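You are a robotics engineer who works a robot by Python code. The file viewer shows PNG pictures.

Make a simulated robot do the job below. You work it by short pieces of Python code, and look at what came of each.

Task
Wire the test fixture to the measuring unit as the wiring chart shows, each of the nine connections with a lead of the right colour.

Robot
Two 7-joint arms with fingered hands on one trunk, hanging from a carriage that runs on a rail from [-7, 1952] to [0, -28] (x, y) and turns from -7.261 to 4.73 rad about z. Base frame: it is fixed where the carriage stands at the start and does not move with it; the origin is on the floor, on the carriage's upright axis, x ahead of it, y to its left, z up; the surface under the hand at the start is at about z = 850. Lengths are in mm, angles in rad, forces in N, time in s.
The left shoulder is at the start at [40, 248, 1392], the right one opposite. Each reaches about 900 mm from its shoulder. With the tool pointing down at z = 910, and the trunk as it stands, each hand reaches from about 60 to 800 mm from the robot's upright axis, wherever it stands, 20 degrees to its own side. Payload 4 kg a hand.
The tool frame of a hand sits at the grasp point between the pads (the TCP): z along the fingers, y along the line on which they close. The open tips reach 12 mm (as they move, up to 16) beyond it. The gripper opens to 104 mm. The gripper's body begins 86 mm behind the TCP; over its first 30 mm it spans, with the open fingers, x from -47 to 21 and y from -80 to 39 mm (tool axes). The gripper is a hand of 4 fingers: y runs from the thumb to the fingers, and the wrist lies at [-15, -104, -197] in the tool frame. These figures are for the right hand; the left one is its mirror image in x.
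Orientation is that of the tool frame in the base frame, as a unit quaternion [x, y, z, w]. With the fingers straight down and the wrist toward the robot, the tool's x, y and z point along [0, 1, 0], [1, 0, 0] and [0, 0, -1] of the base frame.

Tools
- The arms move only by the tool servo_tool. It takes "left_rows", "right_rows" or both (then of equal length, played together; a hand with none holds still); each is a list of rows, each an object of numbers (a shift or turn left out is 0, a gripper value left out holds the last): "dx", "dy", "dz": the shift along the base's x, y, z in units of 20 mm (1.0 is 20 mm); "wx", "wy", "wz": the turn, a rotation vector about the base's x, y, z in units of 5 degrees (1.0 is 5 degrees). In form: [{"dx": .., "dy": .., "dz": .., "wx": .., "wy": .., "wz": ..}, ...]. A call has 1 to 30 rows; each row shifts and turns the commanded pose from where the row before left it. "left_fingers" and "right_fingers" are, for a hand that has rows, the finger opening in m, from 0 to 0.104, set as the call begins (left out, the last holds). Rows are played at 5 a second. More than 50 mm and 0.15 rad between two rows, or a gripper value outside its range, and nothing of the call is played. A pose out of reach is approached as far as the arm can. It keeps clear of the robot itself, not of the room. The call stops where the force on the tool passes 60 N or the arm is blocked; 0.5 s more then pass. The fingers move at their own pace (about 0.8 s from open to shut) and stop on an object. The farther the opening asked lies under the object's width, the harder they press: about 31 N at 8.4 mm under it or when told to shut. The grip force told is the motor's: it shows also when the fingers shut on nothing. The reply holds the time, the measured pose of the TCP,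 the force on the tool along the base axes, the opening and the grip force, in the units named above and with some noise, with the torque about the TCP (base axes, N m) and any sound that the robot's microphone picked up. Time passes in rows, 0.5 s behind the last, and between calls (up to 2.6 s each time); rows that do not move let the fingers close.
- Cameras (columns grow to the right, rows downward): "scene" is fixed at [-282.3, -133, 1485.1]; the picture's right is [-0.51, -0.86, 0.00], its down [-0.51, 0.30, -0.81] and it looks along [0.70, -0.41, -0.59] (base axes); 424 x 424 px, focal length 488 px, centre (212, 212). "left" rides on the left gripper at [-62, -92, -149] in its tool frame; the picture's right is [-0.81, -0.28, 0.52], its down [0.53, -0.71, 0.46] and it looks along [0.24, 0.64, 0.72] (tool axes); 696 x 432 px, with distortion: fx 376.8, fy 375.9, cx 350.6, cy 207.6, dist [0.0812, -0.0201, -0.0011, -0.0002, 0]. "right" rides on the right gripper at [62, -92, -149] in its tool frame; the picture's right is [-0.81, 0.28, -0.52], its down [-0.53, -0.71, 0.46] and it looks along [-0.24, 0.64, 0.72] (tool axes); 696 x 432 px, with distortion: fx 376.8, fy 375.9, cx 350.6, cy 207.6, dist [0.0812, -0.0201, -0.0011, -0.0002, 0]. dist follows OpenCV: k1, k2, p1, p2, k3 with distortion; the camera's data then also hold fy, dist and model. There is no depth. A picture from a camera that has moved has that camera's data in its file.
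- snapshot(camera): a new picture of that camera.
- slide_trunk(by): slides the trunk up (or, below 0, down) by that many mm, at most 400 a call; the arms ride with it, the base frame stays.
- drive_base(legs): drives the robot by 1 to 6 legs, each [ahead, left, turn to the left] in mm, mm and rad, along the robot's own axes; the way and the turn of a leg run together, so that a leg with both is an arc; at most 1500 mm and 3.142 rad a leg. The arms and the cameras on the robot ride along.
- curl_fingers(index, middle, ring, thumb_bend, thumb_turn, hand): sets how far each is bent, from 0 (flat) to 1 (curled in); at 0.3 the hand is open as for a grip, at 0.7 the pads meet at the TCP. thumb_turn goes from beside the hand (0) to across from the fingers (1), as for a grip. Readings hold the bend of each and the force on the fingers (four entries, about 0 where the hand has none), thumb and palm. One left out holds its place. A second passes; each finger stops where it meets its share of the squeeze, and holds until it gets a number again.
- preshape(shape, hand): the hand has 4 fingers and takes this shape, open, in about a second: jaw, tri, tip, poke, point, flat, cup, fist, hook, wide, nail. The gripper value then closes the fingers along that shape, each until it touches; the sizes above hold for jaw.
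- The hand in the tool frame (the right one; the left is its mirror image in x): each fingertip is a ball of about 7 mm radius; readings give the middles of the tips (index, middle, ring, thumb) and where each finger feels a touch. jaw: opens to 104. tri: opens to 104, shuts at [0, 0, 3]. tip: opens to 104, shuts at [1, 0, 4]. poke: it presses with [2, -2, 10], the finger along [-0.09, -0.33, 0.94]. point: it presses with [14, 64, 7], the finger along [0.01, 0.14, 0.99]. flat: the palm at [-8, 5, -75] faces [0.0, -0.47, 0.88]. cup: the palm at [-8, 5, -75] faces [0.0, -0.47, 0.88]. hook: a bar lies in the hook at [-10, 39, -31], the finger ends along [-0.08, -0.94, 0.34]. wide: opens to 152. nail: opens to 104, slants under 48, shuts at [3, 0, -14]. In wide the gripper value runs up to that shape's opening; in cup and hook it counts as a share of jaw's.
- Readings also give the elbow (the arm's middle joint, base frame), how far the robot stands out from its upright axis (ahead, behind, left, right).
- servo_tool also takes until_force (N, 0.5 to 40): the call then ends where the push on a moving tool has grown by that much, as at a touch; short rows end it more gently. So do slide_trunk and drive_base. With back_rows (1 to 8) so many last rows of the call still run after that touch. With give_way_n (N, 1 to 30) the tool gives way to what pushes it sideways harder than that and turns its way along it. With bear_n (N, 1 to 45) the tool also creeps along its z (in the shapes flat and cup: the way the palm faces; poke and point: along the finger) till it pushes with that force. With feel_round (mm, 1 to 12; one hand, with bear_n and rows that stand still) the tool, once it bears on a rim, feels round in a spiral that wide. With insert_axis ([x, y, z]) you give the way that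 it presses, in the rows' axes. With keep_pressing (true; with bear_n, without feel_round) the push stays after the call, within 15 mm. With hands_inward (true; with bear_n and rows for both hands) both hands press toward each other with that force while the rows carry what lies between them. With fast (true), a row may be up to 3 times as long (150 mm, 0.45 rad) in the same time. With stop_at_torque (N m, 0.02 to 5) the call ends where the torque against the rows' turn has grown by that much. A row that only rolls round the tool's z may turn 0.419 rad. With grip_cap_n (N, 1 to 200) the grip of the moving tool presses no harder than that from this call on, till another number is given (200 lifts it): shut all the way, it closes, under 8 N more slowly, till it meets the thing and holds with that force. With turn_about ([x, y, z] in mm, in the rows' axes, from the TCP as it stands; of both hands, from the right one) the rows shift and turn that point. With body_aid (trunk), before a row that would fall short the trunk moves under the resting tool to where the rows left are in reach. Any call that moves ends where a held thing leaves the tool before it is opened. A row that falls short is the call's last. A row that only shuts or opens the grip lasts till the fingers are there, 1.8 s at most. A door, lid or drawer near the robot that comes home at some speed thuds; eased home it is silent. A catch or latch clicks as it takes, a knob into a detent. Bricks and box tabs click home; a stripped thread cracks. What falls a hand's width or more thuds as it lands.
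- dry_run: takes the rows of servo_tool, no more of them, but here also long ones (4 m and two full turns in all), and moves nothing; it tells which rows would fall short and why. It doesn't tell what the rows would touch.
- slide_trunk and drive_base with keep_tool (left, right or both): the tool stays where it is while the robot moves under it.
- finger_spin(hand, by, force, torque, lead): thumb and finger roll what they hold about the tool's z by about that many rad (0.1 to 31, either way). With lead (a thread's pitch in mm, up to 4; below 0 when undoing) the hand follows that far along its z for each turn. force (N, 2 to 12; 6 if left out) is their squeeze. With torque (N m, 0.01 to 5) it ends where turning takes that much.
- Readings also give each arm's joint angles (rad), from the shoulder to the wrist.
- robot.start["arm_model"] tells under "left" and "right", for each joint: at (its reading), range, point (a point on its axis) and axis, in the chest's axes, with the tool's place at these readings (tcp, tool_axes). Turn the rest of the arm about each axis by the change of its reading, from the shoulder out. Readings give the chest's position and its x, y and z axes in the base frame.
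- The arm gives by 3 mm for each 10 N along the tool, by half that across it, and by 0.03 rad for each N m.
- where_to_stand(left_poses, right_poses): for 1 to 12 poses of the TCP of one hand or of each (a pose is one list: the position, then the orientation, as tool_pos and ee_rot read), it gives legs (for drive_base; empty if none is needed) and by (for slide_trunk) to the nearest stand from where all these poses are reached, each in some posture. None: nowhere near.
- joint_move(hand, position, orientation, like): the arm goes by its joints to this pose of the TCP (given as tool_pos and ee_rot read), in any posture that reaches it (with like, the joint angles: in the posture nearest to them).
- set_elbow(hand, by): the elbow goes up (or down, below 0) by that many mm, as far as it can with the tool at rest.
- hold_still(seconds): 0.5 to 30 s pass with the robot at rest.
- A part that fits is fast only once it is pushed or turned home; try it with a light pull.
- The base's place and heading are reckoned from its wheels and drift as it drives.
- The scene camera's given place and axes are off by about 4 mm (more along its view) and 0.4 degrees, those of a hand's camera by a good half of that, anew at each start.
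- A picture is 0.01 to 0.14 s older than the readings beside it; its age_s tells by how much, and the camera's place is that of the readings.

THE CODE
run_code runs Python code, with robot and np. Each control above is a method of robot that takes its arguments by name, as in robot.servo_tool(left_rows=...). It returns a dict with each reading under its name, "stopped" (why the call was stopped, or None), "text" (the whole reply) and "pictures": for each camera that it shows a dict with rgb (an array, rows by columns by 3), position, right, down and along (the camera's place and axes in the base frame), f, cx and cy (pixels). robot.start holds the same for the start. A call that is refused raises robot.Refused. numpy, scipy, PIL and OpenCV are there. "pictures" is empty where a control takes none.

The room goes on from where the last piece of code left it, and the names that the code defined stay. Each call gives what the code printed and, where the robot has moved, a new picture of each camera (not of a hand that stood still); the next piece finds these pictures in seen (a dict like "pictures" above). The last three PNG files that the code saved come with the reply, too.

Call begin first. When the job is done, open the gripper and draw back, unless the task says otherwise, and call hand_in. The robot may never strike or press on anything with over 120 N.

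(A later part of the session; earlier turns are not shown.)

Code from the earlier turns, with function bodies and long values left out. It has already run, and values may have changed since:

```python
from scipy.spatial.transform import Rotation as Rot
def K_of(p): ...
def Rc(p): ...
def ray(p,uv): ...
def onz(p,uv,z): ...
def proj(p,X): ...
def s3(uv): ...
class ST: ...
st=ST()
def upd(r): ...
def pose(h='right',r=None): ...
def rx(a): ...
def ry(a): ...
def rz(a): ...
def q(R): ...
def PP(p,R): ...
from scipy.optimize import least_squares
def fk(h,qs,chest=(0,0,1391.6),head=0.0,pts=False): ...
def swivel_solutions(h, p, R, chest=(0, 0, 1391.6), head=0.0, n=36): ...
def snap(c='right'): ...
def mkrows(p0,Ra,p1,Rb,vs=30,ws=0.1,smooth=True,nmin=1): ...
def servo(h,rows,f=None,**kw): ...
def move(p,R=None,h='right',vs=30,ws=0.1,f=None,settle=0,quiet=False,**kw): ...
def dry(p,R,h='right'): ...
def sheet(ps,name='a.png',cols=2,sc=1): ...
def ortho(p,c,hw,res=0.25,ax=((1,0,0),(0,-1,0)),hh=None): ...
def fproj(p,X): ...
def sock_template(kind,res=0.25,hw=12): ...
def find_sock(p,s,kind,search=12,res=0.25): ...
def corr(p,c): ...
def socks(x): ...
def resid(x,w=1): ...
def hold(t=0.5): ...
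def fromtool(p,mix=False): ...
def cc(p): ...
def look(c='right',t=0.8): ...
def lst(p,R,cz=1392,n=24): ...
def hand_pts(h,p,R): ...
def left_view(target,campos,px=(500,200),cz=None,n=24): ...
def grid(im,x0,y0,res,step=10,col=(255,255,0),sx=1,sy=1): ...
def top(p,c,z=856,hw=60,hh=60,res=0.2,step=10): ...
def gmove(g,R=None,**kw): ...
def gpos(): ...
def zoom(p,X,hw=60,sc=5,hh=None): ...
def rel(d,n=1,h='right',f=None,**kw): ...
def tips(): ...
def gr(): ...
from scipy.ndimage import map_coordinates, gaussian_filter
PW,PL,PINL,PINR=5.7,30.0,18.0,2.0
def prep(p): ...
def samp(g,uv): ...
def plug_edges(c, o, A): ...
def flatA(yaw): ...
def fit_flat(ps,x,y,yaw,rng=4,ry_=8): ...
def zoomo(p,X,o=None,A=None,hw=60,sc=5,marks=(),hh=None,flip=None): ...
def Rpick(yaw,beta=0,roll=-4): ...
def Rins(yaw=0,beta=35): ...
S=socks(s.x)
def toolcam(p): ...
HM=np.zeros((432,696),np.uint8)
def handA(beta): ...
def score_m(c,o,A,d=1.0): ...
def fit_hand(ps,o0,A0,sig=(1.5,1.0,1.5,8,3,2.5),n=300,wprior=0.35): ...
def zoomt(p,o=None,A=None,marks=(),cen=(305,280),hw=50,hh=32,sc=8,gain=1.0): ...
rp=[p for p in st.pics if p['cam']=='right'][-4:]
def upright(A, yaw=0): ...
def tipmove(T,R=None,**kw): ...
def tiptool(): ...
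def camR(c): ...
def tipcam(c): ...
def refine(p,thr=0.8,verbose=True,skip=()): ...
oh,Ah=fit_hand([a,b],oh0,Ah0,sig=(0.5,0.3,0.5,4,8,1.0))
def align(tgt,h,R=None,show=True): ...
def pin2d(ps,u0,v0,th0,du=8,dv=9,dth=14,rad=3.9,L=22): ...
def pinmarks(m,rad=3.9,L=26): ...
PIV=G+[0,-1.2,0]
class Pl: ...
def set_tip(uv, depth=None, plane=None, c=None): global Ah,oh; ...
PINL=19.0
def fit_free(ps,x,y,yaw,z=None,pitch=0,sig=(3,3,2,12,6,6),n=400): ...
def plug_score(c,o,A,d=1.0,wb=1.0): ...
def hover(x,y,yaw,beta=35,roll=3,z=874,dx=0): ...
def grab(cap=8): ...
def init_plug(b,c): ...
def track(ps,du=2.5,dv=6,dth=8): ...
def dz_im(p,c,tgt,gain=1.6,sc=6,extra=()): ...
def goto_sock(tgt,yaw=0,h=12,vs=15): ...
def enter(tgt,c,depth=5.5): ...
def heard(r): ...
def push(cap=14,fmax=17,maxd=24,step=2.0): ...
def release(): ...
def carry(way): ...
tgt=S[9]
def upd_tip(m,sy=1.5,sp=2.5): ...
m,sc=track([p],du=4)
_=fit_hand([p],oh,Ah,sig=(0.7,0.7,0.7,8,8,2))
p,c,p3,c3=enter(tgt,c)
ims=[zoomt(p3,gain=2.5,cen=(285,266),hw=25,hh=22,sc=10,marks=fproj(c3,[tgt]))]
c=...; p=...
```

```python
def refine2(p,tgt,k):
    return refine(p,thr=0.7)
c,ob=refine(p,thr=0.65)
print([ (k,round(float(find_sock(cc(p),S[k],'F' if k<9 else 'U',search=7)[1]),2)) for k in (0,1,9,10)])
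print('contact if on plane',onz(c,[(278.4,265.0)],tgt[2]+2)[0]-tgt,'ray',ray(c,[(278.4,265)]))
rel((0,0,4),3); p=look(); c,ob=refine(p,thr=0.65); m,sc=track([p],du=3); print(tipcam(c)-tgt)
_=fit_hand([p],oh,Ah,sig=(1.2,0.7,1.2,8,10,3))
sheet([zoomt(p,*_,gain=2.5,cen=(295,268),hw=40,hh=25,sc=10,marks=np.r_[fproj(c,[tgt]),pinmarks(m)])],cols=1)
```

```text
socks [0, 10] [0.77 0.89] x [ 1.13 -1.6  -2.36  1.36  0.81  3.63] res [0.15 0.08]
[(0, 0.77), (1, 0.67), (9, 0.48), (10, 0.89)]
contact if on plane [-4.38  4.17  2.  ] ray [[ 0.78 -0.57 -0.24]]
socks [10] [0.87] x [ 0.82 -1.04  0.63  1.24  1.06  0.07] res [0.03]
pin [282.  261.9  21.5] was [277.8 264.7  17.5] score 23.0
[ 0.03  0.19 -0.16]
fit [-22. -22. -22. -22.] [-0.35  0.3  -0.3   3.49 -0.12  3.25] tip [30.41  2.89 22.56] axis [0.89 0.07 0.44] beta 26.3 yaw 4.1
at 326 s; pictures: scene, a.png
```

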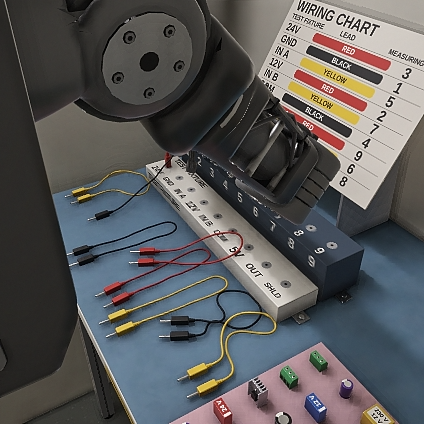

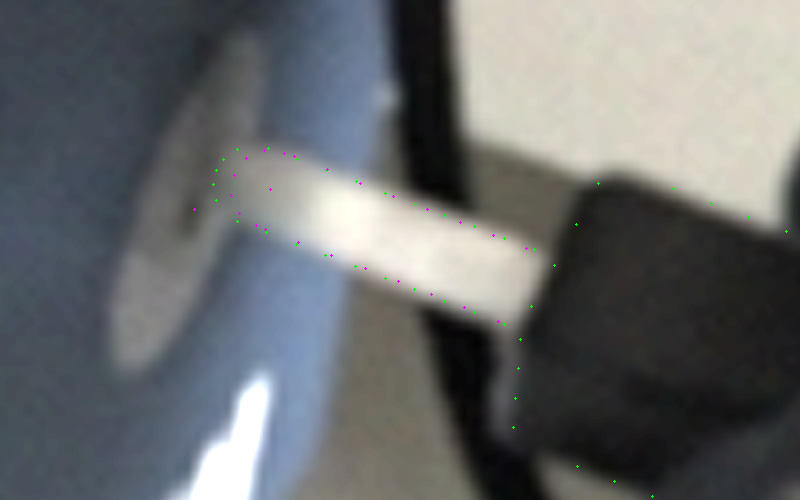

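```python
rel((0,0,7),3); p=look(t=1.0); gr(); c,ob=refine(p,thr=0.7); Pl.m=np.array([278,262,20.]); m,sc=track([p],du=4); print(tipcam(c)-tgt)
o1,A1=fit_hand([p],*_,sig=(1.2,1.0,1.2,10,10,4))
l=snap('left')
sheet([zoomt(p,o1,A1,gain=2.5,cen=(295,268),hw=50,hh=32,sc=8,marks=np.r_[fproj(c,[tgt]),pinmarks(m)]),zoomo(l,gpos(),hw=50,hh=32,sc=8)])
```

```text
open 6.7 grip 3.6 [4.4, 0.1, 0.0, 0.1, 4.4, 0.0] tips [ 1.1 10.9  3.8] [ -8.6  -3.3 -53.2] [ -0.4 -12.4   3.7] [[1.4, 6.4, 4.5], None, None, [0.2, -6.1, 2.5]] F [0.19, 0.1, -0.1]
socks [0, 9, 10] [0.76 0.93 0.87] x [ 2.57 -2.08 -1.67 -0.43 -1.99  4.67] res [0.35 1.13 0.31]
pin [279.6 262.8  19.5] was [278. 262.  20.] score 27.8
[-1.83  2.06  7.77]
fit [-26.9 -26.9 -26.8 -26.9] [-0.1  -0.04  0.01 -1.26 -0.05 -1.27] tip [30.36  2.09 22.55] axis [0.9  0.05 0.44] beta 26.3 yaw 2.9
at 329 s; pictures: scene, right, a.png
```

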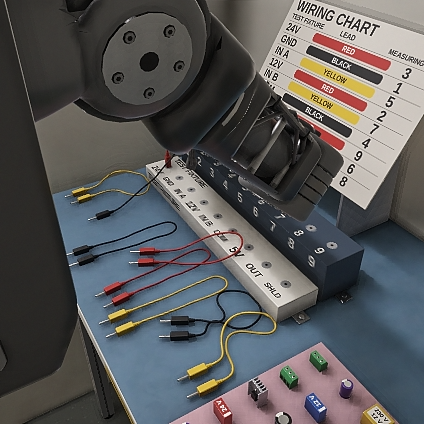

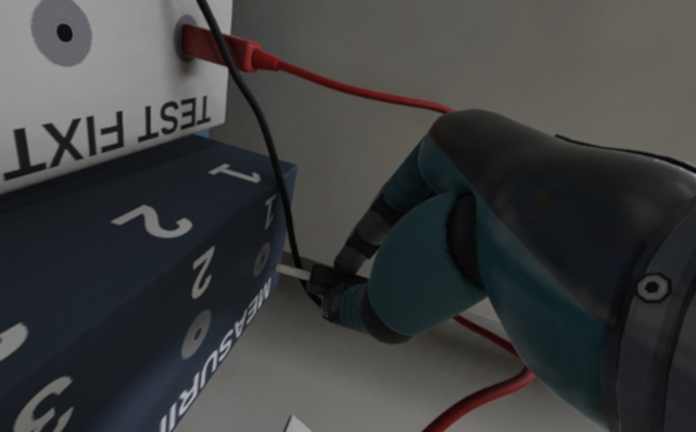

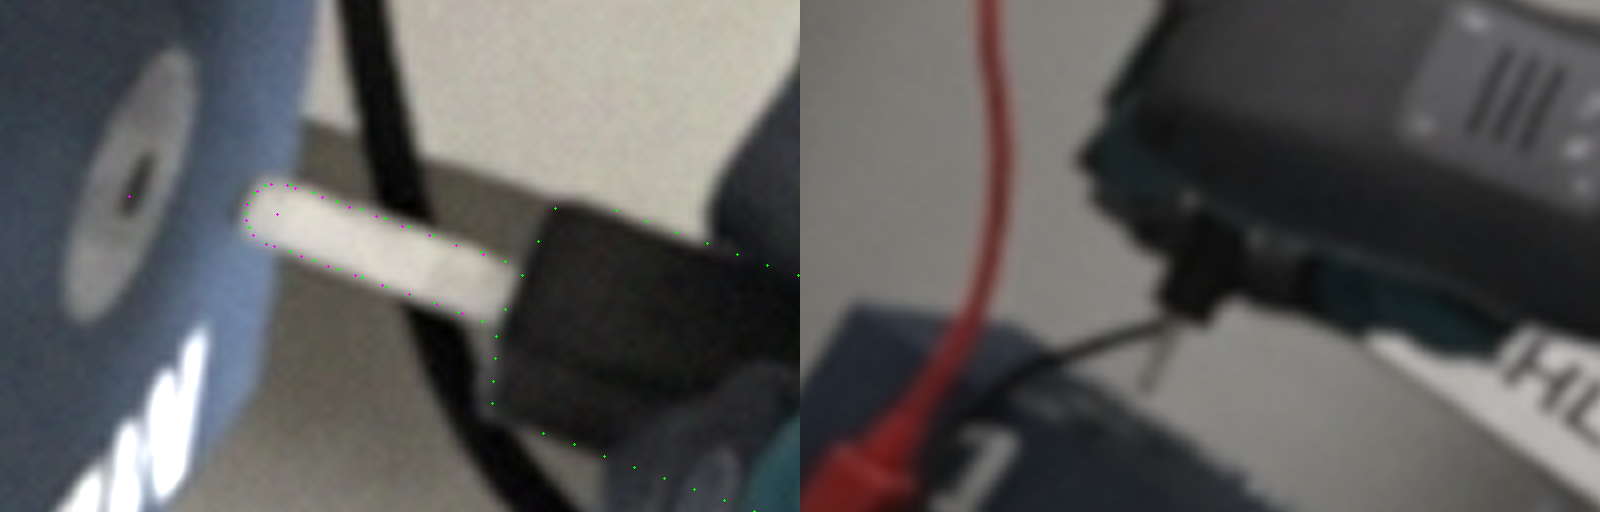

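```python
st.used={0,11}
RING=9.1
def ring_fit(c,k,search=6):
    g=prep(c).mean(2); ph=np.linspace(0,2*np.pi,48,endpoint=False); D=np.c_[np.cos(ph),np.sin(ph),0*ph]
    P=fproj(c,S[k]+RING*D); Tn=np.roll(P,-1,0)-np.roll(P,1,0); w=np.linalg.norm(Tn,axis=1); N=np.c_[Tn[:,1],-Tn[:,0]]/w[:,None]
    c0=fproj(c,S[k])[0]; N*=np.sign(((P-c0)*N).sum(1))[:,None]; w=w/w.mean()
    ok=(P[:,0]>8)&(P[:,0]<688)&(P[:,1]>8)&(P[:,1]<424)
    if c.get('cam')=='right': ok&=HM[np.clip(P[:,1].astype(int),0,431),np.clip(P[:,0].astype(int),0,695)]==0
    if ok.mean()<0.55: return None,0
    P,N,w=P[ok],N[ok],w[ok]; w=0.5+0.5*w; sg=1 if k<9 else -1
    def sc(sh):
        B=sh[:,None,:]+P; f=lambda d: map_coordinates(g,[(B+d*N)[...,1],(B+d*N)[...,0]],order=1,mode='nearest')
        o,i=f(1.0),f(-1.0); e=sg*(o-i)/(0.5*(o+i)+8)
        return (np.tanh(e/0.3)*w).sum(1)/w.sum(), ((e>0.06)*w).sum(1)/w.sum()
    sh=np.zeros(2)
    for step,rg in ((0.75,search),(0.1,0.8)):
        U,Vv=np.meshgrid(*[np.arange(-rg,rg+1e-6,step)]*2); T=sh+np.c_[U.ravel(),Vv.ravel()]; s_,fr=sc(T); i=np.argmax(s_); sh=T[i]
    return c0+sh,fr[i]
def refine(p,thr=0.68,verbose=True,skip=()):
    prep(p); c=cc(p)
    for it in range(2):
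        ob=[]
        for k in range(18):
            if k in skip or k in st.used: continue
            uv0=fproj(c,S[k])[0]
            if not(6<uv0[0]<690 and 6<uv0[1]<426) or np.linalg.norm(S[k]-c['position'])>400 or c['position'][2]<S[k][2]+15: continue
            uv,sc=ring_fit(c,k,8 if it==0 else 3)
            if sc>thr: ob.append((k,uv,sc))
        if not ob:
            if verbose: print('no sockets')
            return c,ob
        ks=[o[0] for o in ob]; U=np.array([o[1] for o in ob]); cb=cc(p)
        sg=np.array([np.hypot(0.25,0.15*377/np.linalg.norm(S[k]-cb['position'])) for k in ks])[:,None]
        f=lambda x: np.r_[((fproj(corr(cb,x),S[ks])-U)/sg).ravel(),x[:3]/1.3,x[3:]/3.5]
        r=least_squares(f,np.zeros(6),loss='soft_l1',f_scale=2); c=corr(cb,r.x)
    if verbose: print('socks',ks,np.array([o[2] for o in ob]),'x',r.x,'res',np.linalg.norm(fproj(c,S[ks])-U,axis=1))
    return c,ob
def rings(c,ks):
    ph=np.linspace(0,2*np.pi,20,endpoint=False); D=np.c_[np.cos(ph),np.sin(ph),0*ph]
    return np.vstack([fproj(c,np.r_[S[k]+RING*D,[S[k]]]) for k in ks])
c3,ob=refine(p3); print('contact',onz(c3,[(278.3,265.0)],tgt[2]+2)[0]-tgt,onz(c3,[(275.0,264.0)],tgt[2])[0]-tgt)
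c,ob=refine(p)
sheet([zoomt(p3,gain=2.5,cen=(285,266),hw=30,hh=25,sc=10,marks=rings(c3,[9])),zoomt(p,gain=2.5,cen=(275,266),hw=30,hh=25,sc=10,marks=rings(c,[9]))])
```

```text
socks [1, 9, 10] [1.  0.9 1. ] x [ 0.53 -1.87 -0.24  1.26  1.11  1.15] res [0.04 0.09 0.09]
contact [-4.19  2.26  2.  ] [-3.47  1.7   0.  ]
socks [1, 9, 10] [1. 1. 1.] x [ 1.15 -0.99  0.15  0.35  1.31  1.25] res [0.06 0.05 0.05]
at 329 s; pictures: a.png
```

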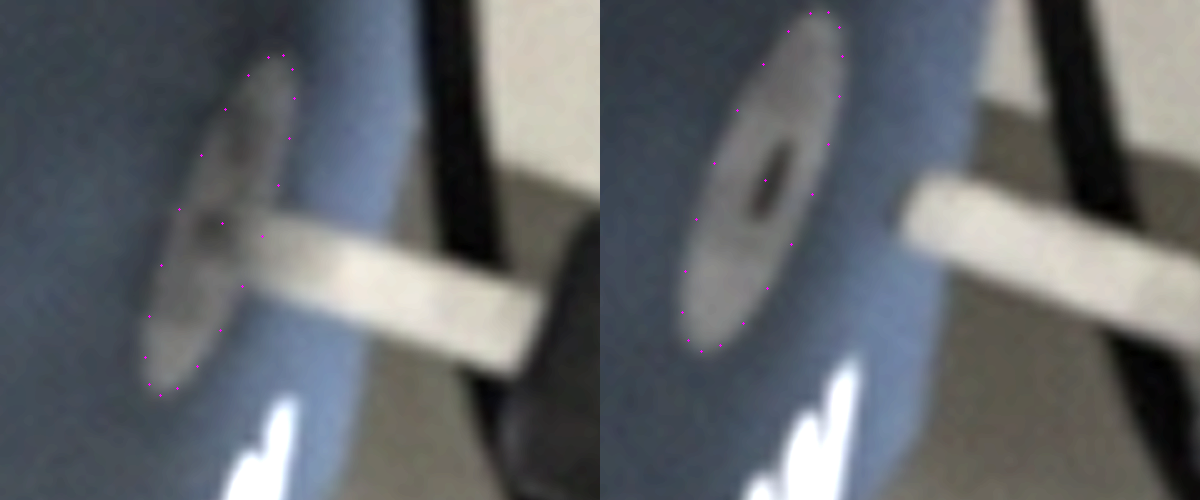

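```python
Pl.m=np.array([279.0,262.7,19.5]); set_tip(Pl.m[:2],198.0)
p,c,p3,c3=enter(tgt,c); gr()
sheet([zoomt(x,gain=2.5,cen=(290,266),hw=35,hh=25,sc=10,marks=np.r_[rings(y,[9]),pinmarks(Pl.m)]) for x,y in ((p,c),(p3,c3))])
```

```text
tip [29.22  0.8  19.95] depth 198.0 (first 203.4) reach 33.3 (first 33.2) beta 22.8 yaw 1.2
 at [-0.34  0.5   3.79] [1, 9, 10]
STOPPED: stopped in row 8 (right hand): the force on the tool changed by as much as was asked; the commanded pose now lies on the row's line, as far along as the tool got
 now [ 0.09  0.93 -1.09] [1, 9, 10] [0.26, -0.09, 1.9]
open 3.8 grip 3.9 [4.7, 0.0, 0.0, 0.0, 4.6, 0.0] tips [ 1.  11.2  4.6] [ -9.2  -2.8 -54.6] [ -1.  -12.    3.9] [[-0.5, 5.9, 5.0], None, None, [0.2, -6.7, 4.3]] F [0.26, -0.09, 1.9]
at 335 s; pictures: scene, right, a.png
```

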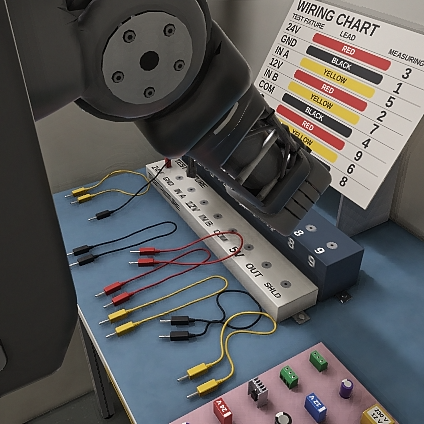

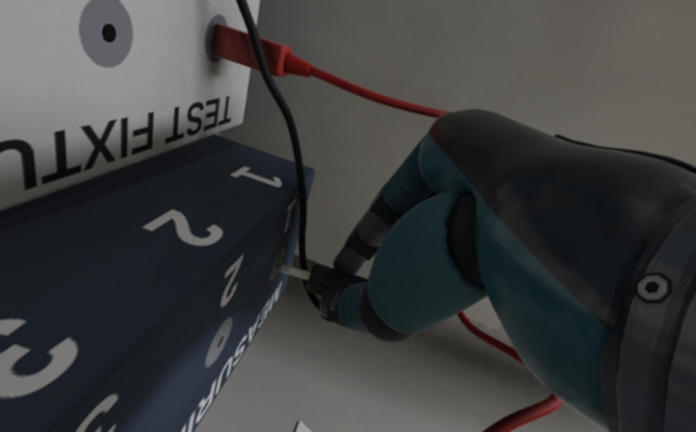

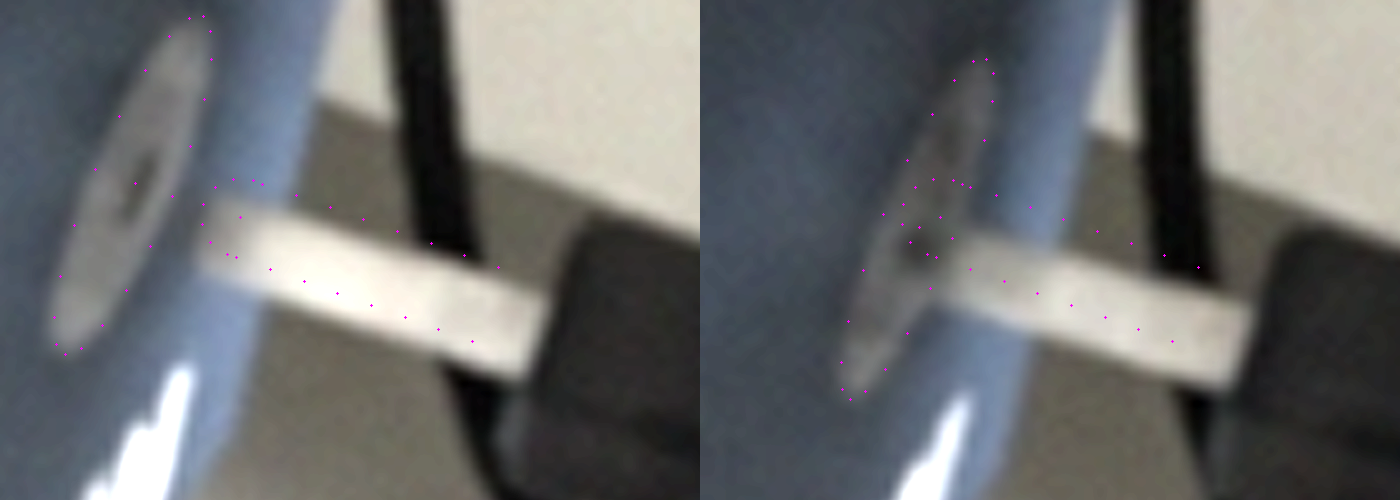

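```python
print(st.r['right_ft_torque'])
rh=ray(c3,[Pl.m[:2]])[0]; rh[2]=0; rh/=np.linalg.norm(rh); lat=np.array([-rh[1],rh[0],0]); print(rh,lat)
ims=[]
for d in (lat*1.2+rh*0.8,rh*1.2+lat*0.3,rh*1.2):
    r=servo('right',[dict(dx=d[0]/20,dy=d[1]/20,dz=-0.3/20)]+[{}]*5); p=snap(); c,ob=refine(p,verbose=False); F=np.array(r['right_mean force']); print(tipcam(c)-tgt,F,r['right_ft_torque'])
    ims.append(zoomt(p,gain=2.5,cen=(285,266),hw=25,hh=22,sc=10,marks=rings(c,[9])))
    if F[2]<0.8: break
sheet(ims,cols=3)
```

```text
[0.0, 0.01, -0.02]
[ 0.81 -0.59  0.  ] [0.59 0.81 0.  ]
[ 1.27  0.4  -1.17] [0.27 0.15 1.78] [0.01, -0.01, 0.0]
[ 2.7  -0.14 -1.22] [ 0.   -0.07  1.71] [-0.05, 0.0, 0.01]
[ 3.4  -1.01 -1.37] [-0.65  0.06  2.99] [0.01, 0.06, 0.02]
at 340 s; pictures: scene, right, a.png
```

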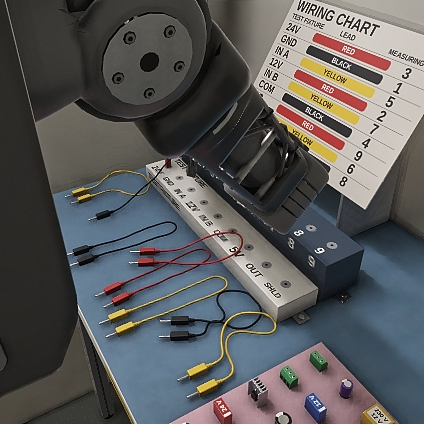

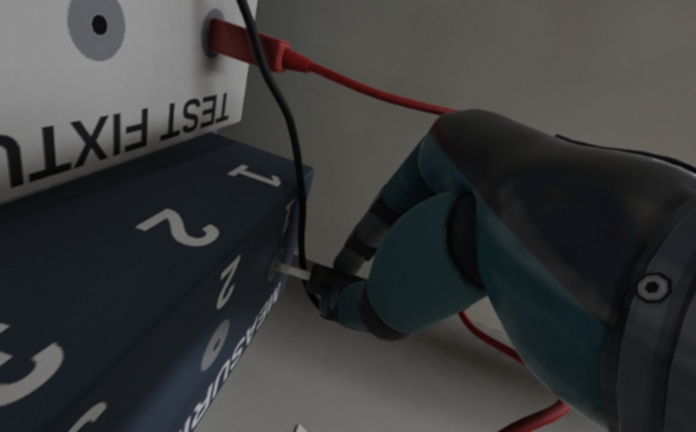

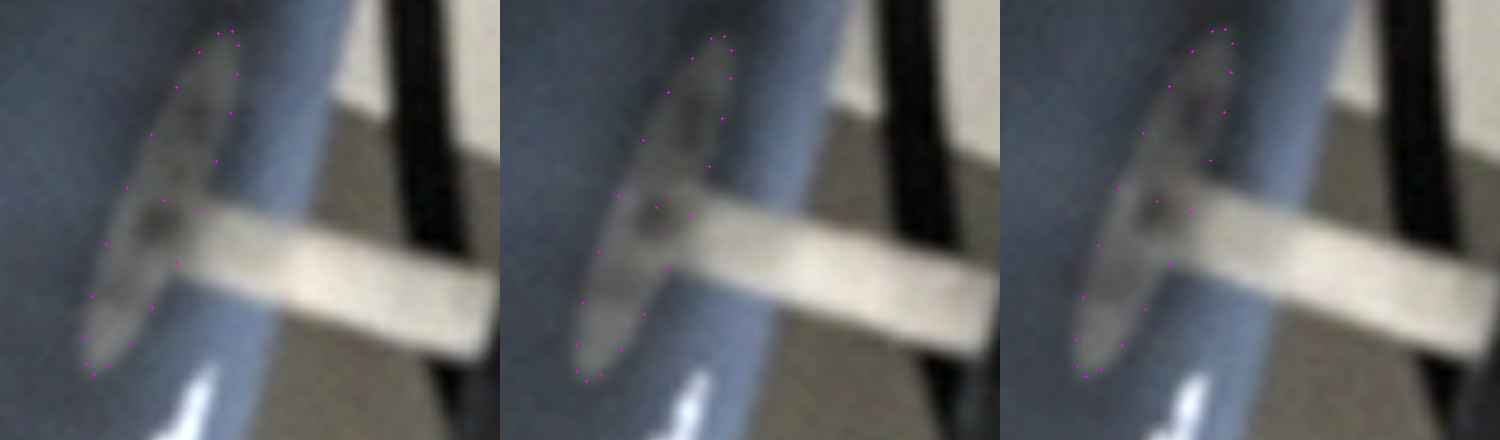

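```python
pin_=p
rel(-rh*2+[0,0,3],2); rel((0,0,9),3); p=look(t=1.0); gr(); c,ob=refine(p); m,sc=track([p],du=4); print(tipcam(c)-tgt)
o1,A1=fit_hand([p],oh,Ah,sig=(1.2,1.0,1.2,10,10,4))
old=[x for x in st.pics if x['cam']=='right' and abs(x['tp'][0]-509)<6 and abs(x['tp'][1]+630)<8 and x['tp'][2]<960][-1]
sheet([zoomt(p,o1,A1,gain=2.5,cen=(295,268),hw=50,hh=32,sc=8,marks=np.r_[fproj(c,[tgt]),pinmarks(m)]),zoomt(old,gain=1.6,cen=(50,256),hw=50,hh=32,sc=8)])
```

```text
open 4.5 grip 3.5 [4.6, 0.0, 0.1, 0.0, 4.4, 0.0] tips [ 1.4 11.1  4.1] [ -9.4  -4.4 -54. ] [  0.7 -10.8   2.2] [[1.2, 5.2, 4.3], None, None, [0.0, -5.7, 3.9]] F [-0.18, -0.19, 0.02]
socks [1, 9, 10] [1. 1. 1.] x [ 0.07 -1.09 -1.34  0.88  0.65  1.5 ] res [0.04 0.19 0.2 ]
pin [279.  261.1  21. ] was [279.  262.7  19.5] score 29.1
[ 1.92  0.9  10.65]
fit [-28.1 -28.1 -28.1 -28.1] [ 0.56 -0.17  0.19  3.84 -0.46  2.52] tip [31.33  2.17 21.37] axis [0.92 0.06 0.39] beta 23.3 yaw 3.7
at 343 s; pictures: scene, right, a.png
```

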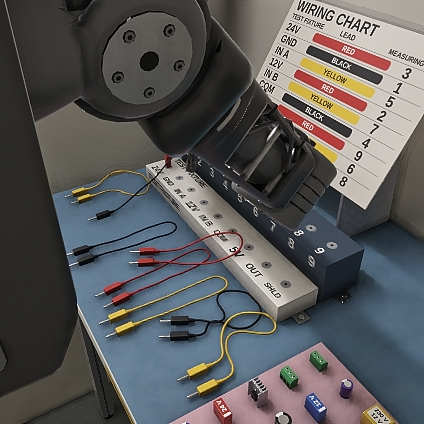

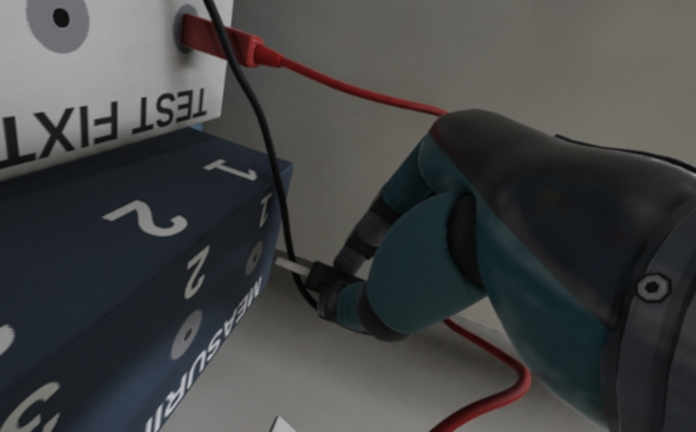

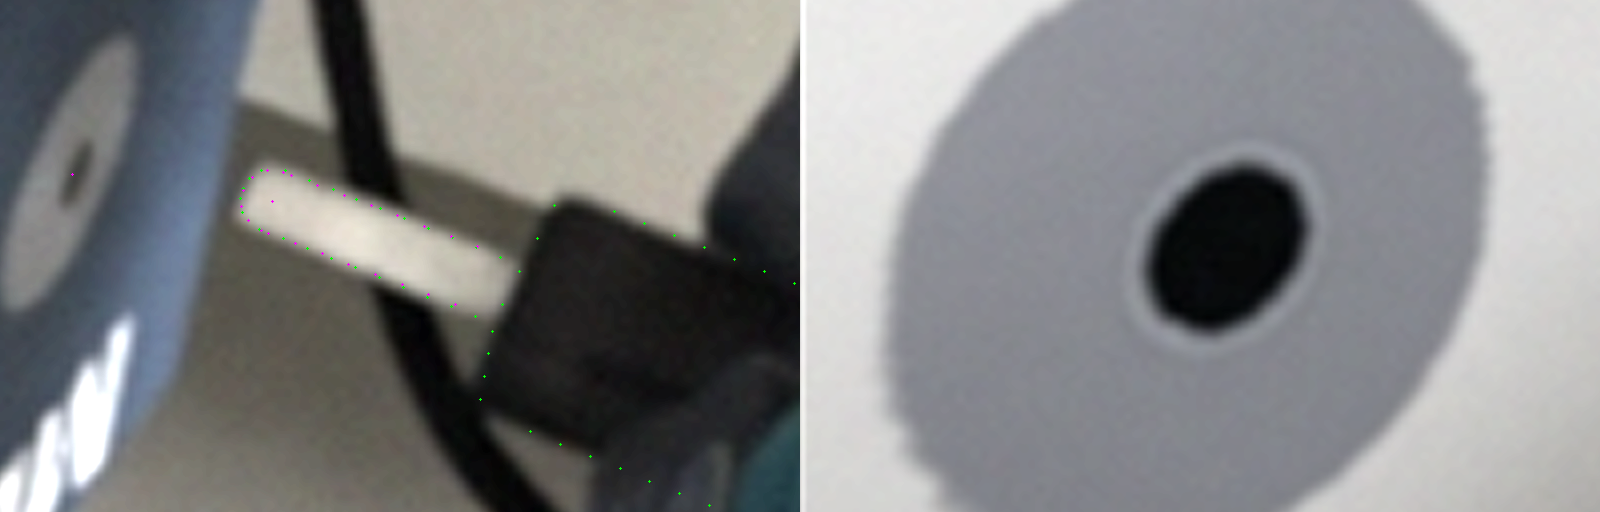

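```python
def pin_line(ps,dv=5,dth=7):
    # sideways place of the pin from its shank; the place along it is kept
    m0=Pl.m; th=np.radians(m0[2]); e=np.array([np.cos(th),np.sin(th)]); n=np.array([-e[1],e[0]]); g=[prep(p) for p in ps]
    t=np.linspace(5,24,14); best=(-9,)
    for a_ in np.arange(-dth,dth+.1,0.5):
        th2=th+np.radians(a_); e2=np.array([np.cos(th2),np.sin(th2)]); n2=np.array([-e2[1],e2[0]]); off=np.arange(-dv,dv+.01,0.2)
        B=m0[:2]+off[:,None,None]*n+t[None,:,None]*e2; s_=0
        for gg in g:
            f=lambda d: samp(gg,(B+d*n2).reshape(-1,2)).reshape(len(off),-1,3)
            for sg in (1,-1):
                i2=f(sg*1.6); ch=(i2.max(2)-i2.min(2))/(i2.mean(2)+15)
                s_=s_+(np.tanh(np.linalg.norm(f(sg*4.9)-f(sg*2.9),axis=2)/40)-0.5*np.clip(ch-0.15,0,0.6)).sum(1)
        s_=s_/len(g)-0.02*a_**2*0; i=np.argmax(s_)
        if s_[i]>best[0]: best=(s_[i],off[i],a_)
    return np.r_[m0[:2]+best[1]*n,m0[2]+best[2]],best[0]
def tap(tgt,k,ds,R=None,dyaw=0.35):
    # ds: how much farther along the line of sight than the estimate
    for i in range(4):
        p=look(t=0.6); c,ob=refine(p,verbose=False); m,sc=pin_line([p])
        if sc>10:
            dv=m[1]-Pl.m[1]; Pl.m=m; T=toolcam(p); d=ray(T,[m[:2]])[0]; set_q(m[:2],Pl.depth-dyaw*dv)
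        rh=ray(c,[Pl.m[:2]])[0]; rh[2]=0; rh/=np.linalg.norm(rh); lat=np.array([-rh[1],rh[0],0])
        e=tipcam(c)-tgt-ds*rh; print('   e along %.1f side %.1f z %.1f'%(e@rh,e@lat,e[2]),'pin',m,'%.0f'%sc,[o[0] for o in ob])
        if (abs(e@rh)<0.9 and abs(e@lat)<0.7 and e[2]<5) or i==3: break
        rel(np.array([0,0,3])-e,2 if e[2]<6 else 4)
    z=e[2]+5.5; n=9; d=np.array([-e[0],-e[1],0])
    rows=[dict(dx=d[0]/20,dy=d[1]/20)]+[dict(dz=-z/n/20)]*n
    r=servo('right',rows,until_force=1.8)
    p3=look(t=0.6); c3,ob=refine(p3,verbose=False); e=tipcam(c3)-tgt; F=st.r['right_mean force']
    print(' tap ds %.1f -> along %.1f side %.1f z %.1f'%(ds,e@rh,e@lat,e[2]),F); Pl.e=e
    im=zoomt(p3,gain=2.2,cen=(288,Pl.m[1]+2),hw=30,hh=20,sc=8,marks=rings(c3,[k]))
    return e[2]<-3.6,im
def set_q(uv,depth):
    global oh,Ah
    tc=toolcam(rp[0]); T=tc['position']+ray(tc,[uv])[0]*depth
    Ah=Rot.align_vectors([T-PIV],[Pl.T0-PIV])[0].as_matrix()@Pl.A0; oh=T-Ah[:,0]*(PINL-PINR); Pl.depth=depth
Pl.m=np.array([278.4,260.9,21.]); set_tip(Pl.m[:2],195.0)
ims=[]
for ds in (0,1.5,-1.5):
    ok,im=tap(tgt,9,ds); ims.append(im)
    if ok: break
    rel((0,0,5),3)
gr(); sheet(ims,cols=3)
```

```text
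tip [30.42 -0.04 17.16] depth 195.0 (first 203.4) reach 33.1 (first 33.2) beta 17.6 yaw -0.2
   e along -3.8 side 0.1 z 10.9 pin [276.68 265.38  17.  ] 26 [1, 9, 10]
   e along 1.1 side -0.0 z 3.1 pin [276.68 265.38  16.5 ] 26 [9, 10]
   e along -0.5 side -0.3 z 3.3 pin [276.62 265.57  17.  ] 26 [1, 9, 10]
STOPPED: stopped in row 10 (right hand): the force on the tool changed by as much as was asked; the commanded pose now lies on the row's line, as far along as the tool got
 tap ds 0.0 -> along 0.6 side 0.3 z -5.5 [-0.69, -0.09, 1.63]
open 2.8 grip 6.1 [4.5, 0.1, 0.1, 0.1, 5.1, 0.0] tips [ 1.4 11.1  4.1] [ -9.4  -4.4 -54. ] [ -1.7 -12.    4. ] [[0.3, 5.9, 4.8], None, None, [0.1, -6.3, 3.2]] F [-0.69, -0.09, 1.63]
at 350 s; pictures: scene, right, a.png
```

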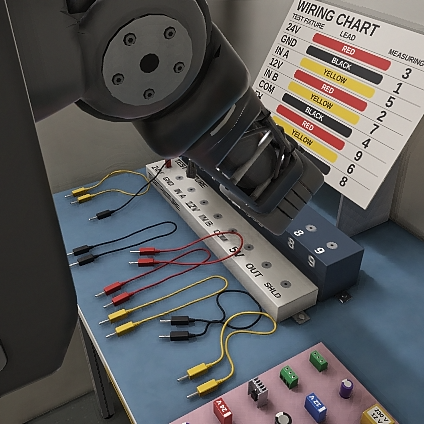

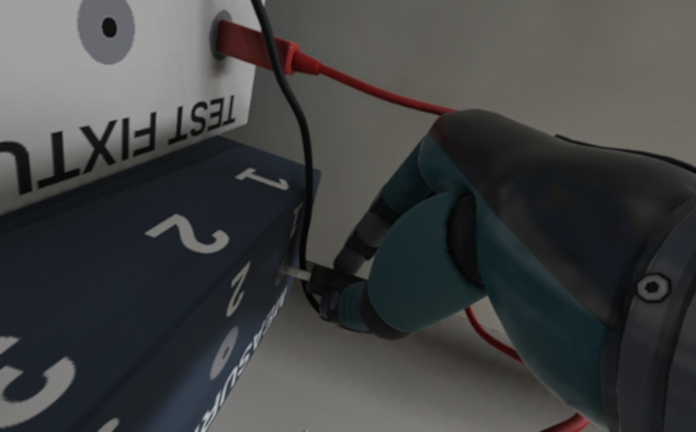

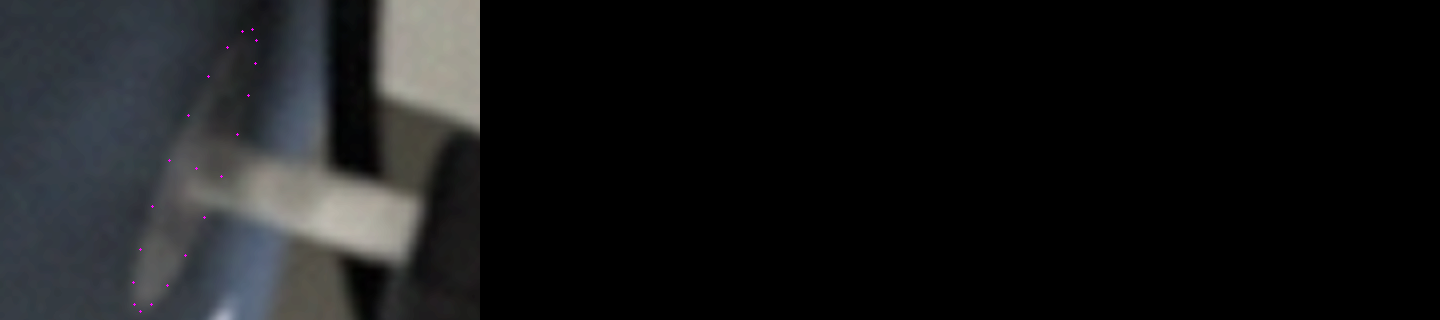

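```python
def push(cap=14,fmax=17,maxd=24,step=2.0,back=(0,0,0)):
    z0=tiptool()[2]; ims=[]; F=np.array(st.r.get('right_mean force',[0,0,0])); ok=False; up=False
    for i in range(18):
        d=np.clip(F[:2]*0.35,-0.7,0.7)+(np.array(back[:2])/2 if i<2 else 0)
        go=(not up) and (z0-tiptool()[2]>4 or F[2]>6.8); kw=dict(grip_cap_n=cap) if go else {}; up=up or go
        r=servo('right',[dict(dx=d[0]/40,dy=d[1]/40,dz=-step/40)]*2+[{}]*3,0.0 if go else None,**kw); F=np.array(r.get('right_mean force',r['right_wrist_force'])); T=np.array(r['right_fingertips']); h=heard(r)
        print('  %.1f'%(tiptool()[2]-z0),F,'x',T[0,0],T[3,0],'N',r['right_finger forces'][0],r['right_finger forces'][4],h or '')
        ims.append(zoomt(snap(),gain=1.8,cen=(315,276),sc=3))
        if any('snap' in x for x in h): ok=True; break
        if F[2]>fmax or z0-tiptool()[2]>maxd or abs(T[0,0]-T[3,0])>8 or r['stopped']: break
    if ok:
        r=servo('right',[dict(dz=-1.5/40)]*2+[{}]*3); print('  seat',r['right_mean force'],heard(r)); ims.append(zoomt(snap(),gain=1.8,cen=(315,276),sc=3))
    return ok,ims
ok,ims=push(back=-rh*2); sheet(ims,cols=5)
```

```text
-0.6 [-0.07 -0.01  2.85] x 0.3 -0.7 N 8.7 8.8 
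  -1.2 [0.08 0.47 4.68] x 0.3 -0.7 N 8.6 9.1 
  -2.8 [-0.13  0.29  5.42] x 0.3 -0.7 N 8.5 8.7 
  -4.6 [-1.06  0.73  7.51] x 0.3 -2.6 N 7.5 9.1 
  -9.5 [-1.47  0.07  4.19] x 0.3 -2.6 N 14.5 16.1 
  -10.9 [-1.34 -0.7   2.23] x 0.7 3.4 N 13.0 14.2 
  -12.3 [-0.32  0.09  4.47] x 0.7 2.1 N 13.1 13.5 
  -13.3 [-0.29  0.23  4.93] x 0.7 1.3 N 13.7 13.8 
  -12.9 [-1.25  0.67  7.89] x 0.7 -0.3 N 13.6 14.6 
  -14.9 [-0.27  0.62  8.94] x 0.7 -0.6 N 13.8 14.3 
  -15.4 [-0.54  0.6   9.8 ] x 0.7 -0.6 N 13.4 14.1 
  -19.0 [ 0.92  0.91 13.01] x 1.9 -3.6 N 14.3 13.5 
  -20.3 [-0.09  1.72 10.01] x 2.1 -5.7 N 14.5 14.1 
  -20.7 [-1.58  1.17 11.91] x 2.1 -5.7 N 14.5 15.0 
  -21.2 [-2.19  1.2  15.94] x 2.1 -6.6 N 17.3 15.5
at 367 s; pictures: scene, right, a.png
```

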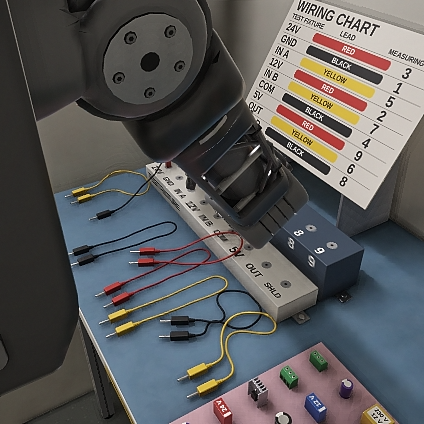

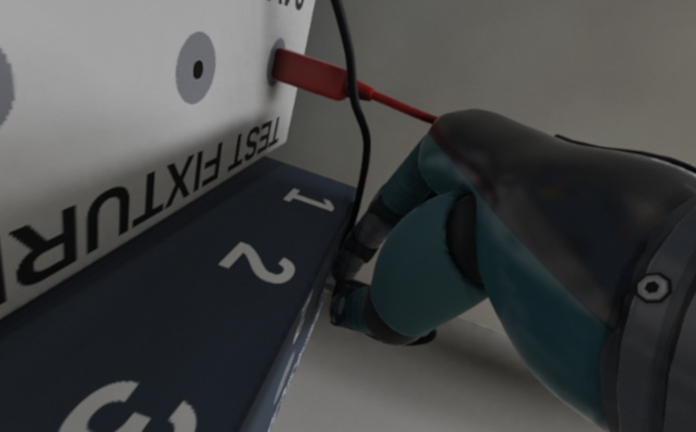

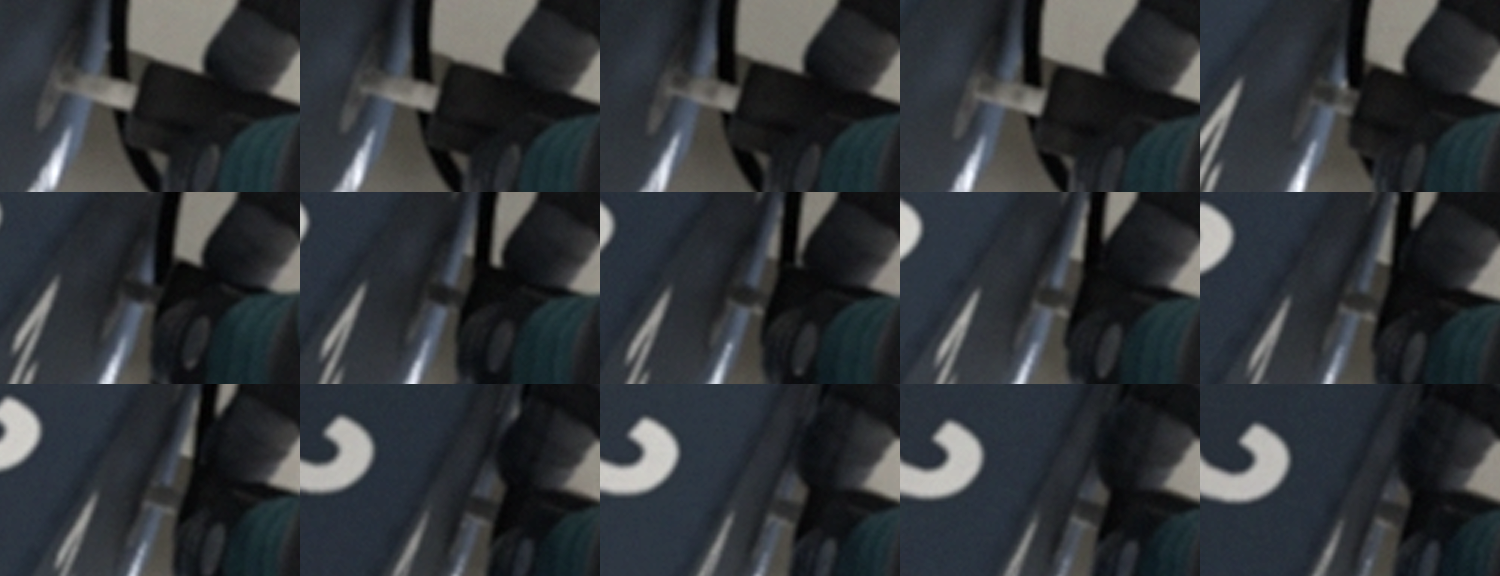

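```python
rel((0,0,4),2); servo('right',[{}]*3,0.026); gr()
R=pose()[1]
r=rel((0,0,8),3,until_force=4)
r=rel(-R[:,2]*22,4,until_force=4)
tipmove(tiptool()+[0,0,12],Rins(25,35),vs=5,ws=0.05,until_force=4); p=look(); c,ob=refine(p); gr(); l=snap('left')
sheet([zoomo(p,S[9]+[0,0,20],hw=50,hh=40,sc=7,marks=[S[9],S[9]+[0,0,6],S[9]+[0,0,36]]),zoomo(l,S[9]+[0,0,20],hw=40,hh=32,sc=9)])
```

```text
open 26.3 grip 0.0 [0.0, 0.0, 0.1, 0.0, 0.0, 0.1] tips [ 0.  19.8  3.8] [ -7.4  -3.9 -46.3] [  0.3 -20.9   2.4] None F [0.25, -0.36, 0.36]
right at [ 610.6 -616.4  968.2] err [-1.07 -1.28 -0.6 ] 0.44 deg F [0.1, 0.0, -0.1] q [ 0.21  0.87 -0.32  1.29  0.03 -0.43 -0.16] el [111.1, -488.6, 1187.3]
socks [1, 9, 10] [1. 1. 1.] x [ 0.44 -2.45 -0.83  0.53 -0.13  1.03] res [0.14 0.19 0.13]
open 26.3 grip 0.2 [0.2, 0.1, 0.0, 0.0, 0.1, 0.1] tips [ 0.  19.8  3.8] [ -7.4  -3.9 -46.3] [  0.3 -20.9   2.4] None F [-0.04, 0.39, -0.22]
at 376 s; pictures: scene, right, a.png
```

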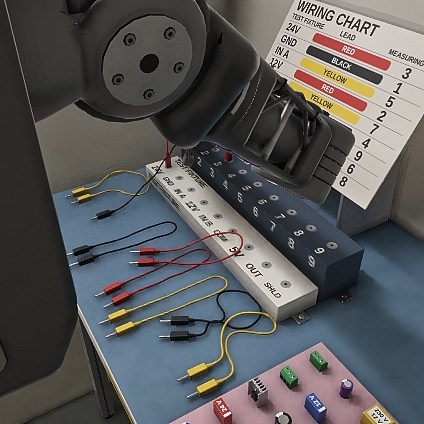

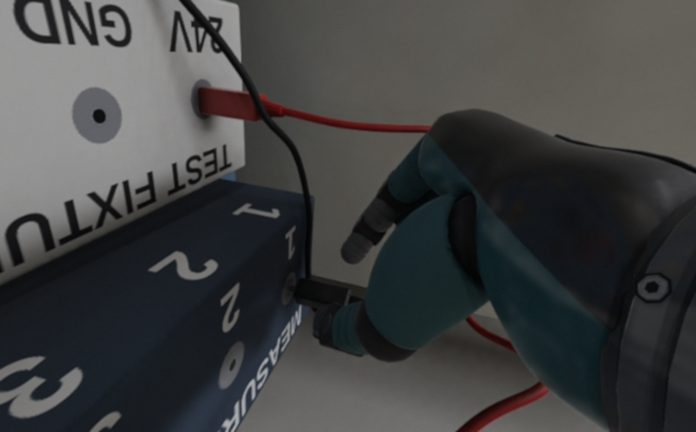

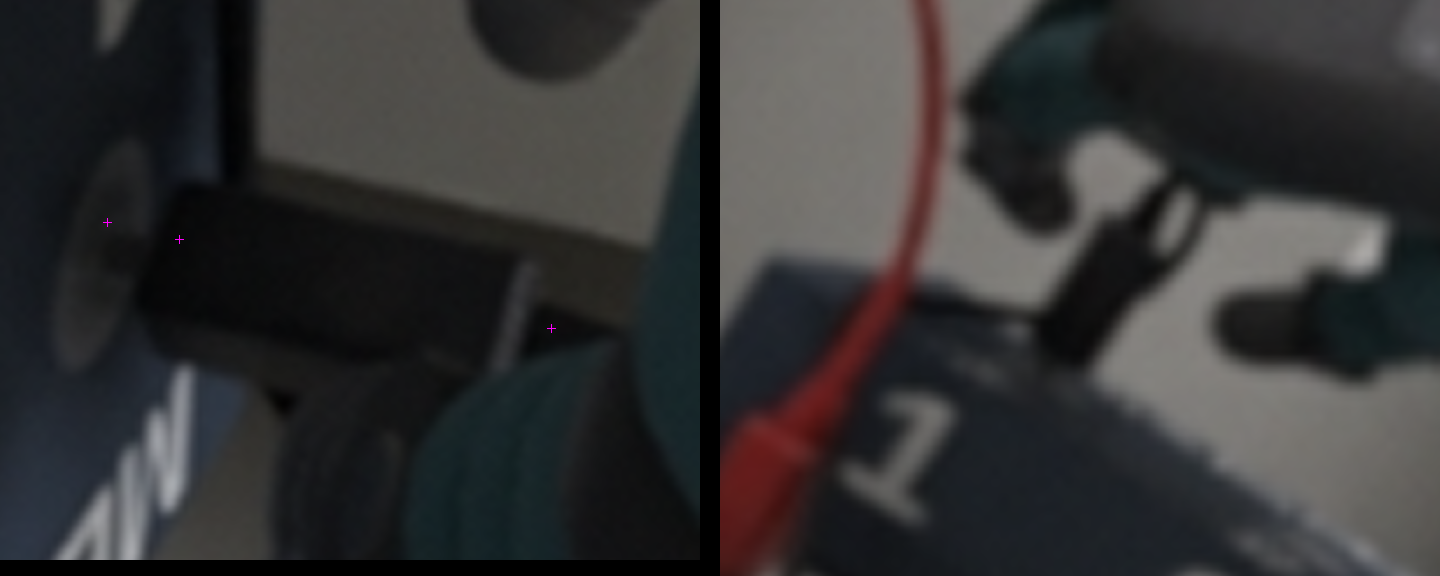

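```python
def gcam(c):
    p,R=camR(c); return p+R@PIV
def regrip(k,c,h=26):
    T=S[k]+[0,0,h]; R=pose()[1]; back=-R[:,2]*[1,1,0]; back/=np.linalg.norm(back)
    rel(T+back*12+[0,0,3]-gcam(c),4,until_force=4)
    p=look(); c,ob=refine(p,verbose=False); e=gcam(c)-T; print(' regrip off',e,[o[0] for o in ob])
    rel(-e,4,until_force=4); p=look(); c,ob=refine(p,verbose=False); e=gcam(c)-T; print(' regrip off',e,st.r['right_mean force'])
    if np.linalg.norm(e)>1.5: rel(-e,2)
    r=servo('right',[{}]*6,0.0,grip_cap_n=8); gr(); p2=snap()
    return p,p2
a,b=regrip(9,c)
sheet([zoomt(x,gain=2.5,cen=(330,280),hw=55,hh=40,sc=6) for x in (a,b)])
```

```text
regrip off [-4.59 11.09  2.7 ] [1, 9, 10]
 regrip off [-0.2   0.75 -0.22] [-0.14, 0.24, 0.11]
open 5.7 grip 8.0 [7.7, 0.1, 0.0, 0.0, 7.6, 0.0] tips [ 0.7 10.   3.7] [ -8.1  -3.6 -58.3] [  0.1 -11.6   2.8] [[0.4, 5.0, 4.4], None, None, [0.3, -7.4, 3.8]] F [0.07, 0.13, -0.02]
at 382 s; pictures: scene, right, a.png
```

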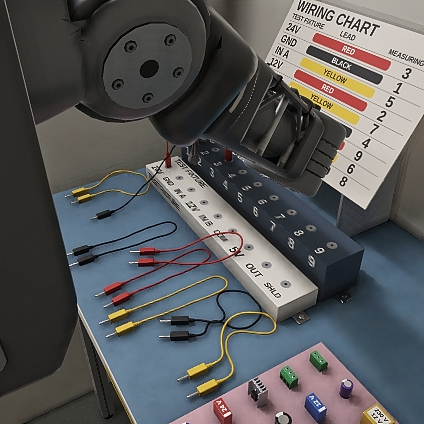

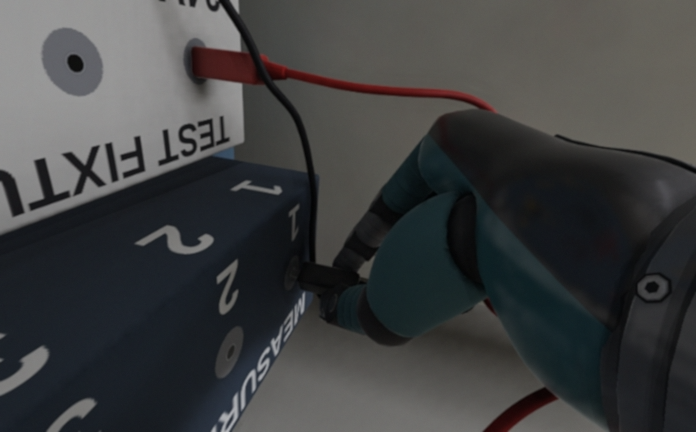

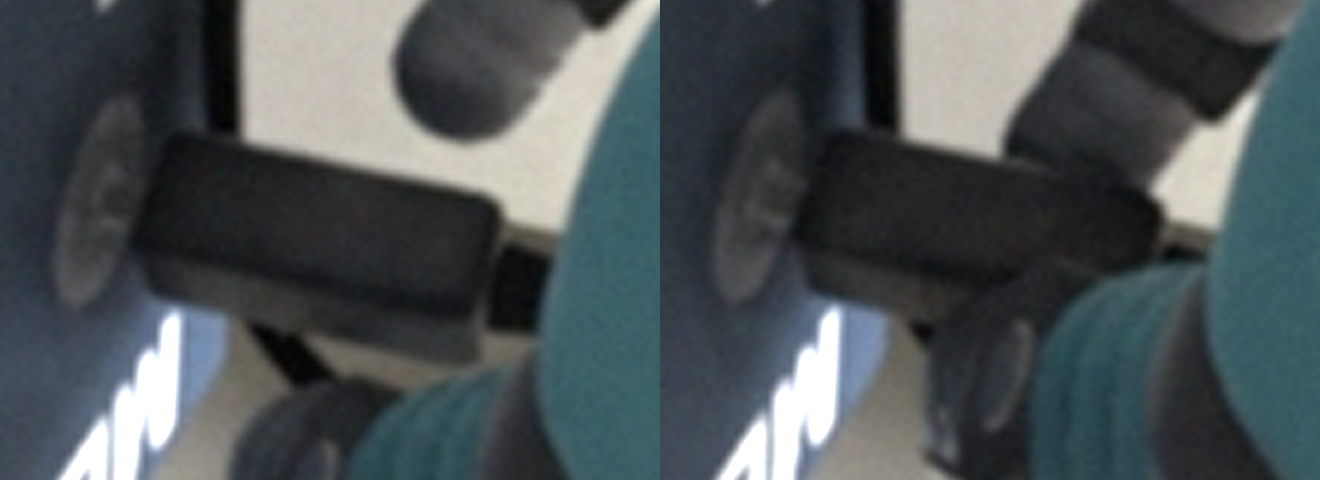

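```python
r=servo('right',[{}]*3,0.0,grip_cap_n=14); gr()
ok,ims=push(maxd=14); sheet(ims,cols=5)
```

```text
open 4.2 grip 13.9 [13.8, 0.0, 0.0, 0.1, 13.6, 0.0] tips [8.5 7.5 3.6] [ -7.7  -1.6 -59.3] [  2.2 -11.2   2.9] [[7.8, 6.4, 5.1], None, None, [2.5, -5.7, 3.0]] F [0.61, 0.03, 0.59]
  -2.7 [-1.57 -0.23  2.57] x 1.7 1.0 N 11.9 13.2 
  -1.8 [-1.49  0.22  5.11] x 1.7 1.0 N 12.1 13.5 
  -2.3 [-1.47  0.7   6.58] x 1.7 1.0 N 12.6 13.4 
  -5.6 [-0.57  0.46  8.07] x 1.7 1.0 N 12.7 13.6 
  -4.1 [-0.98  1.1   9.34] x 1.7 -0.5 N 13.4 13.6 
  -7.4 [-0.9   0.43  9.21] x 1.7 -0.5 N 13.0 13.6 
  -8.8 [-0.43  1.52  8.79] x 1.7 -0.5 N 13.4 13.5 ['heard: snap']
  seat [-2.16, 1.16, 10.89] []
at 392 s; pictures: scene, right, a.png
```

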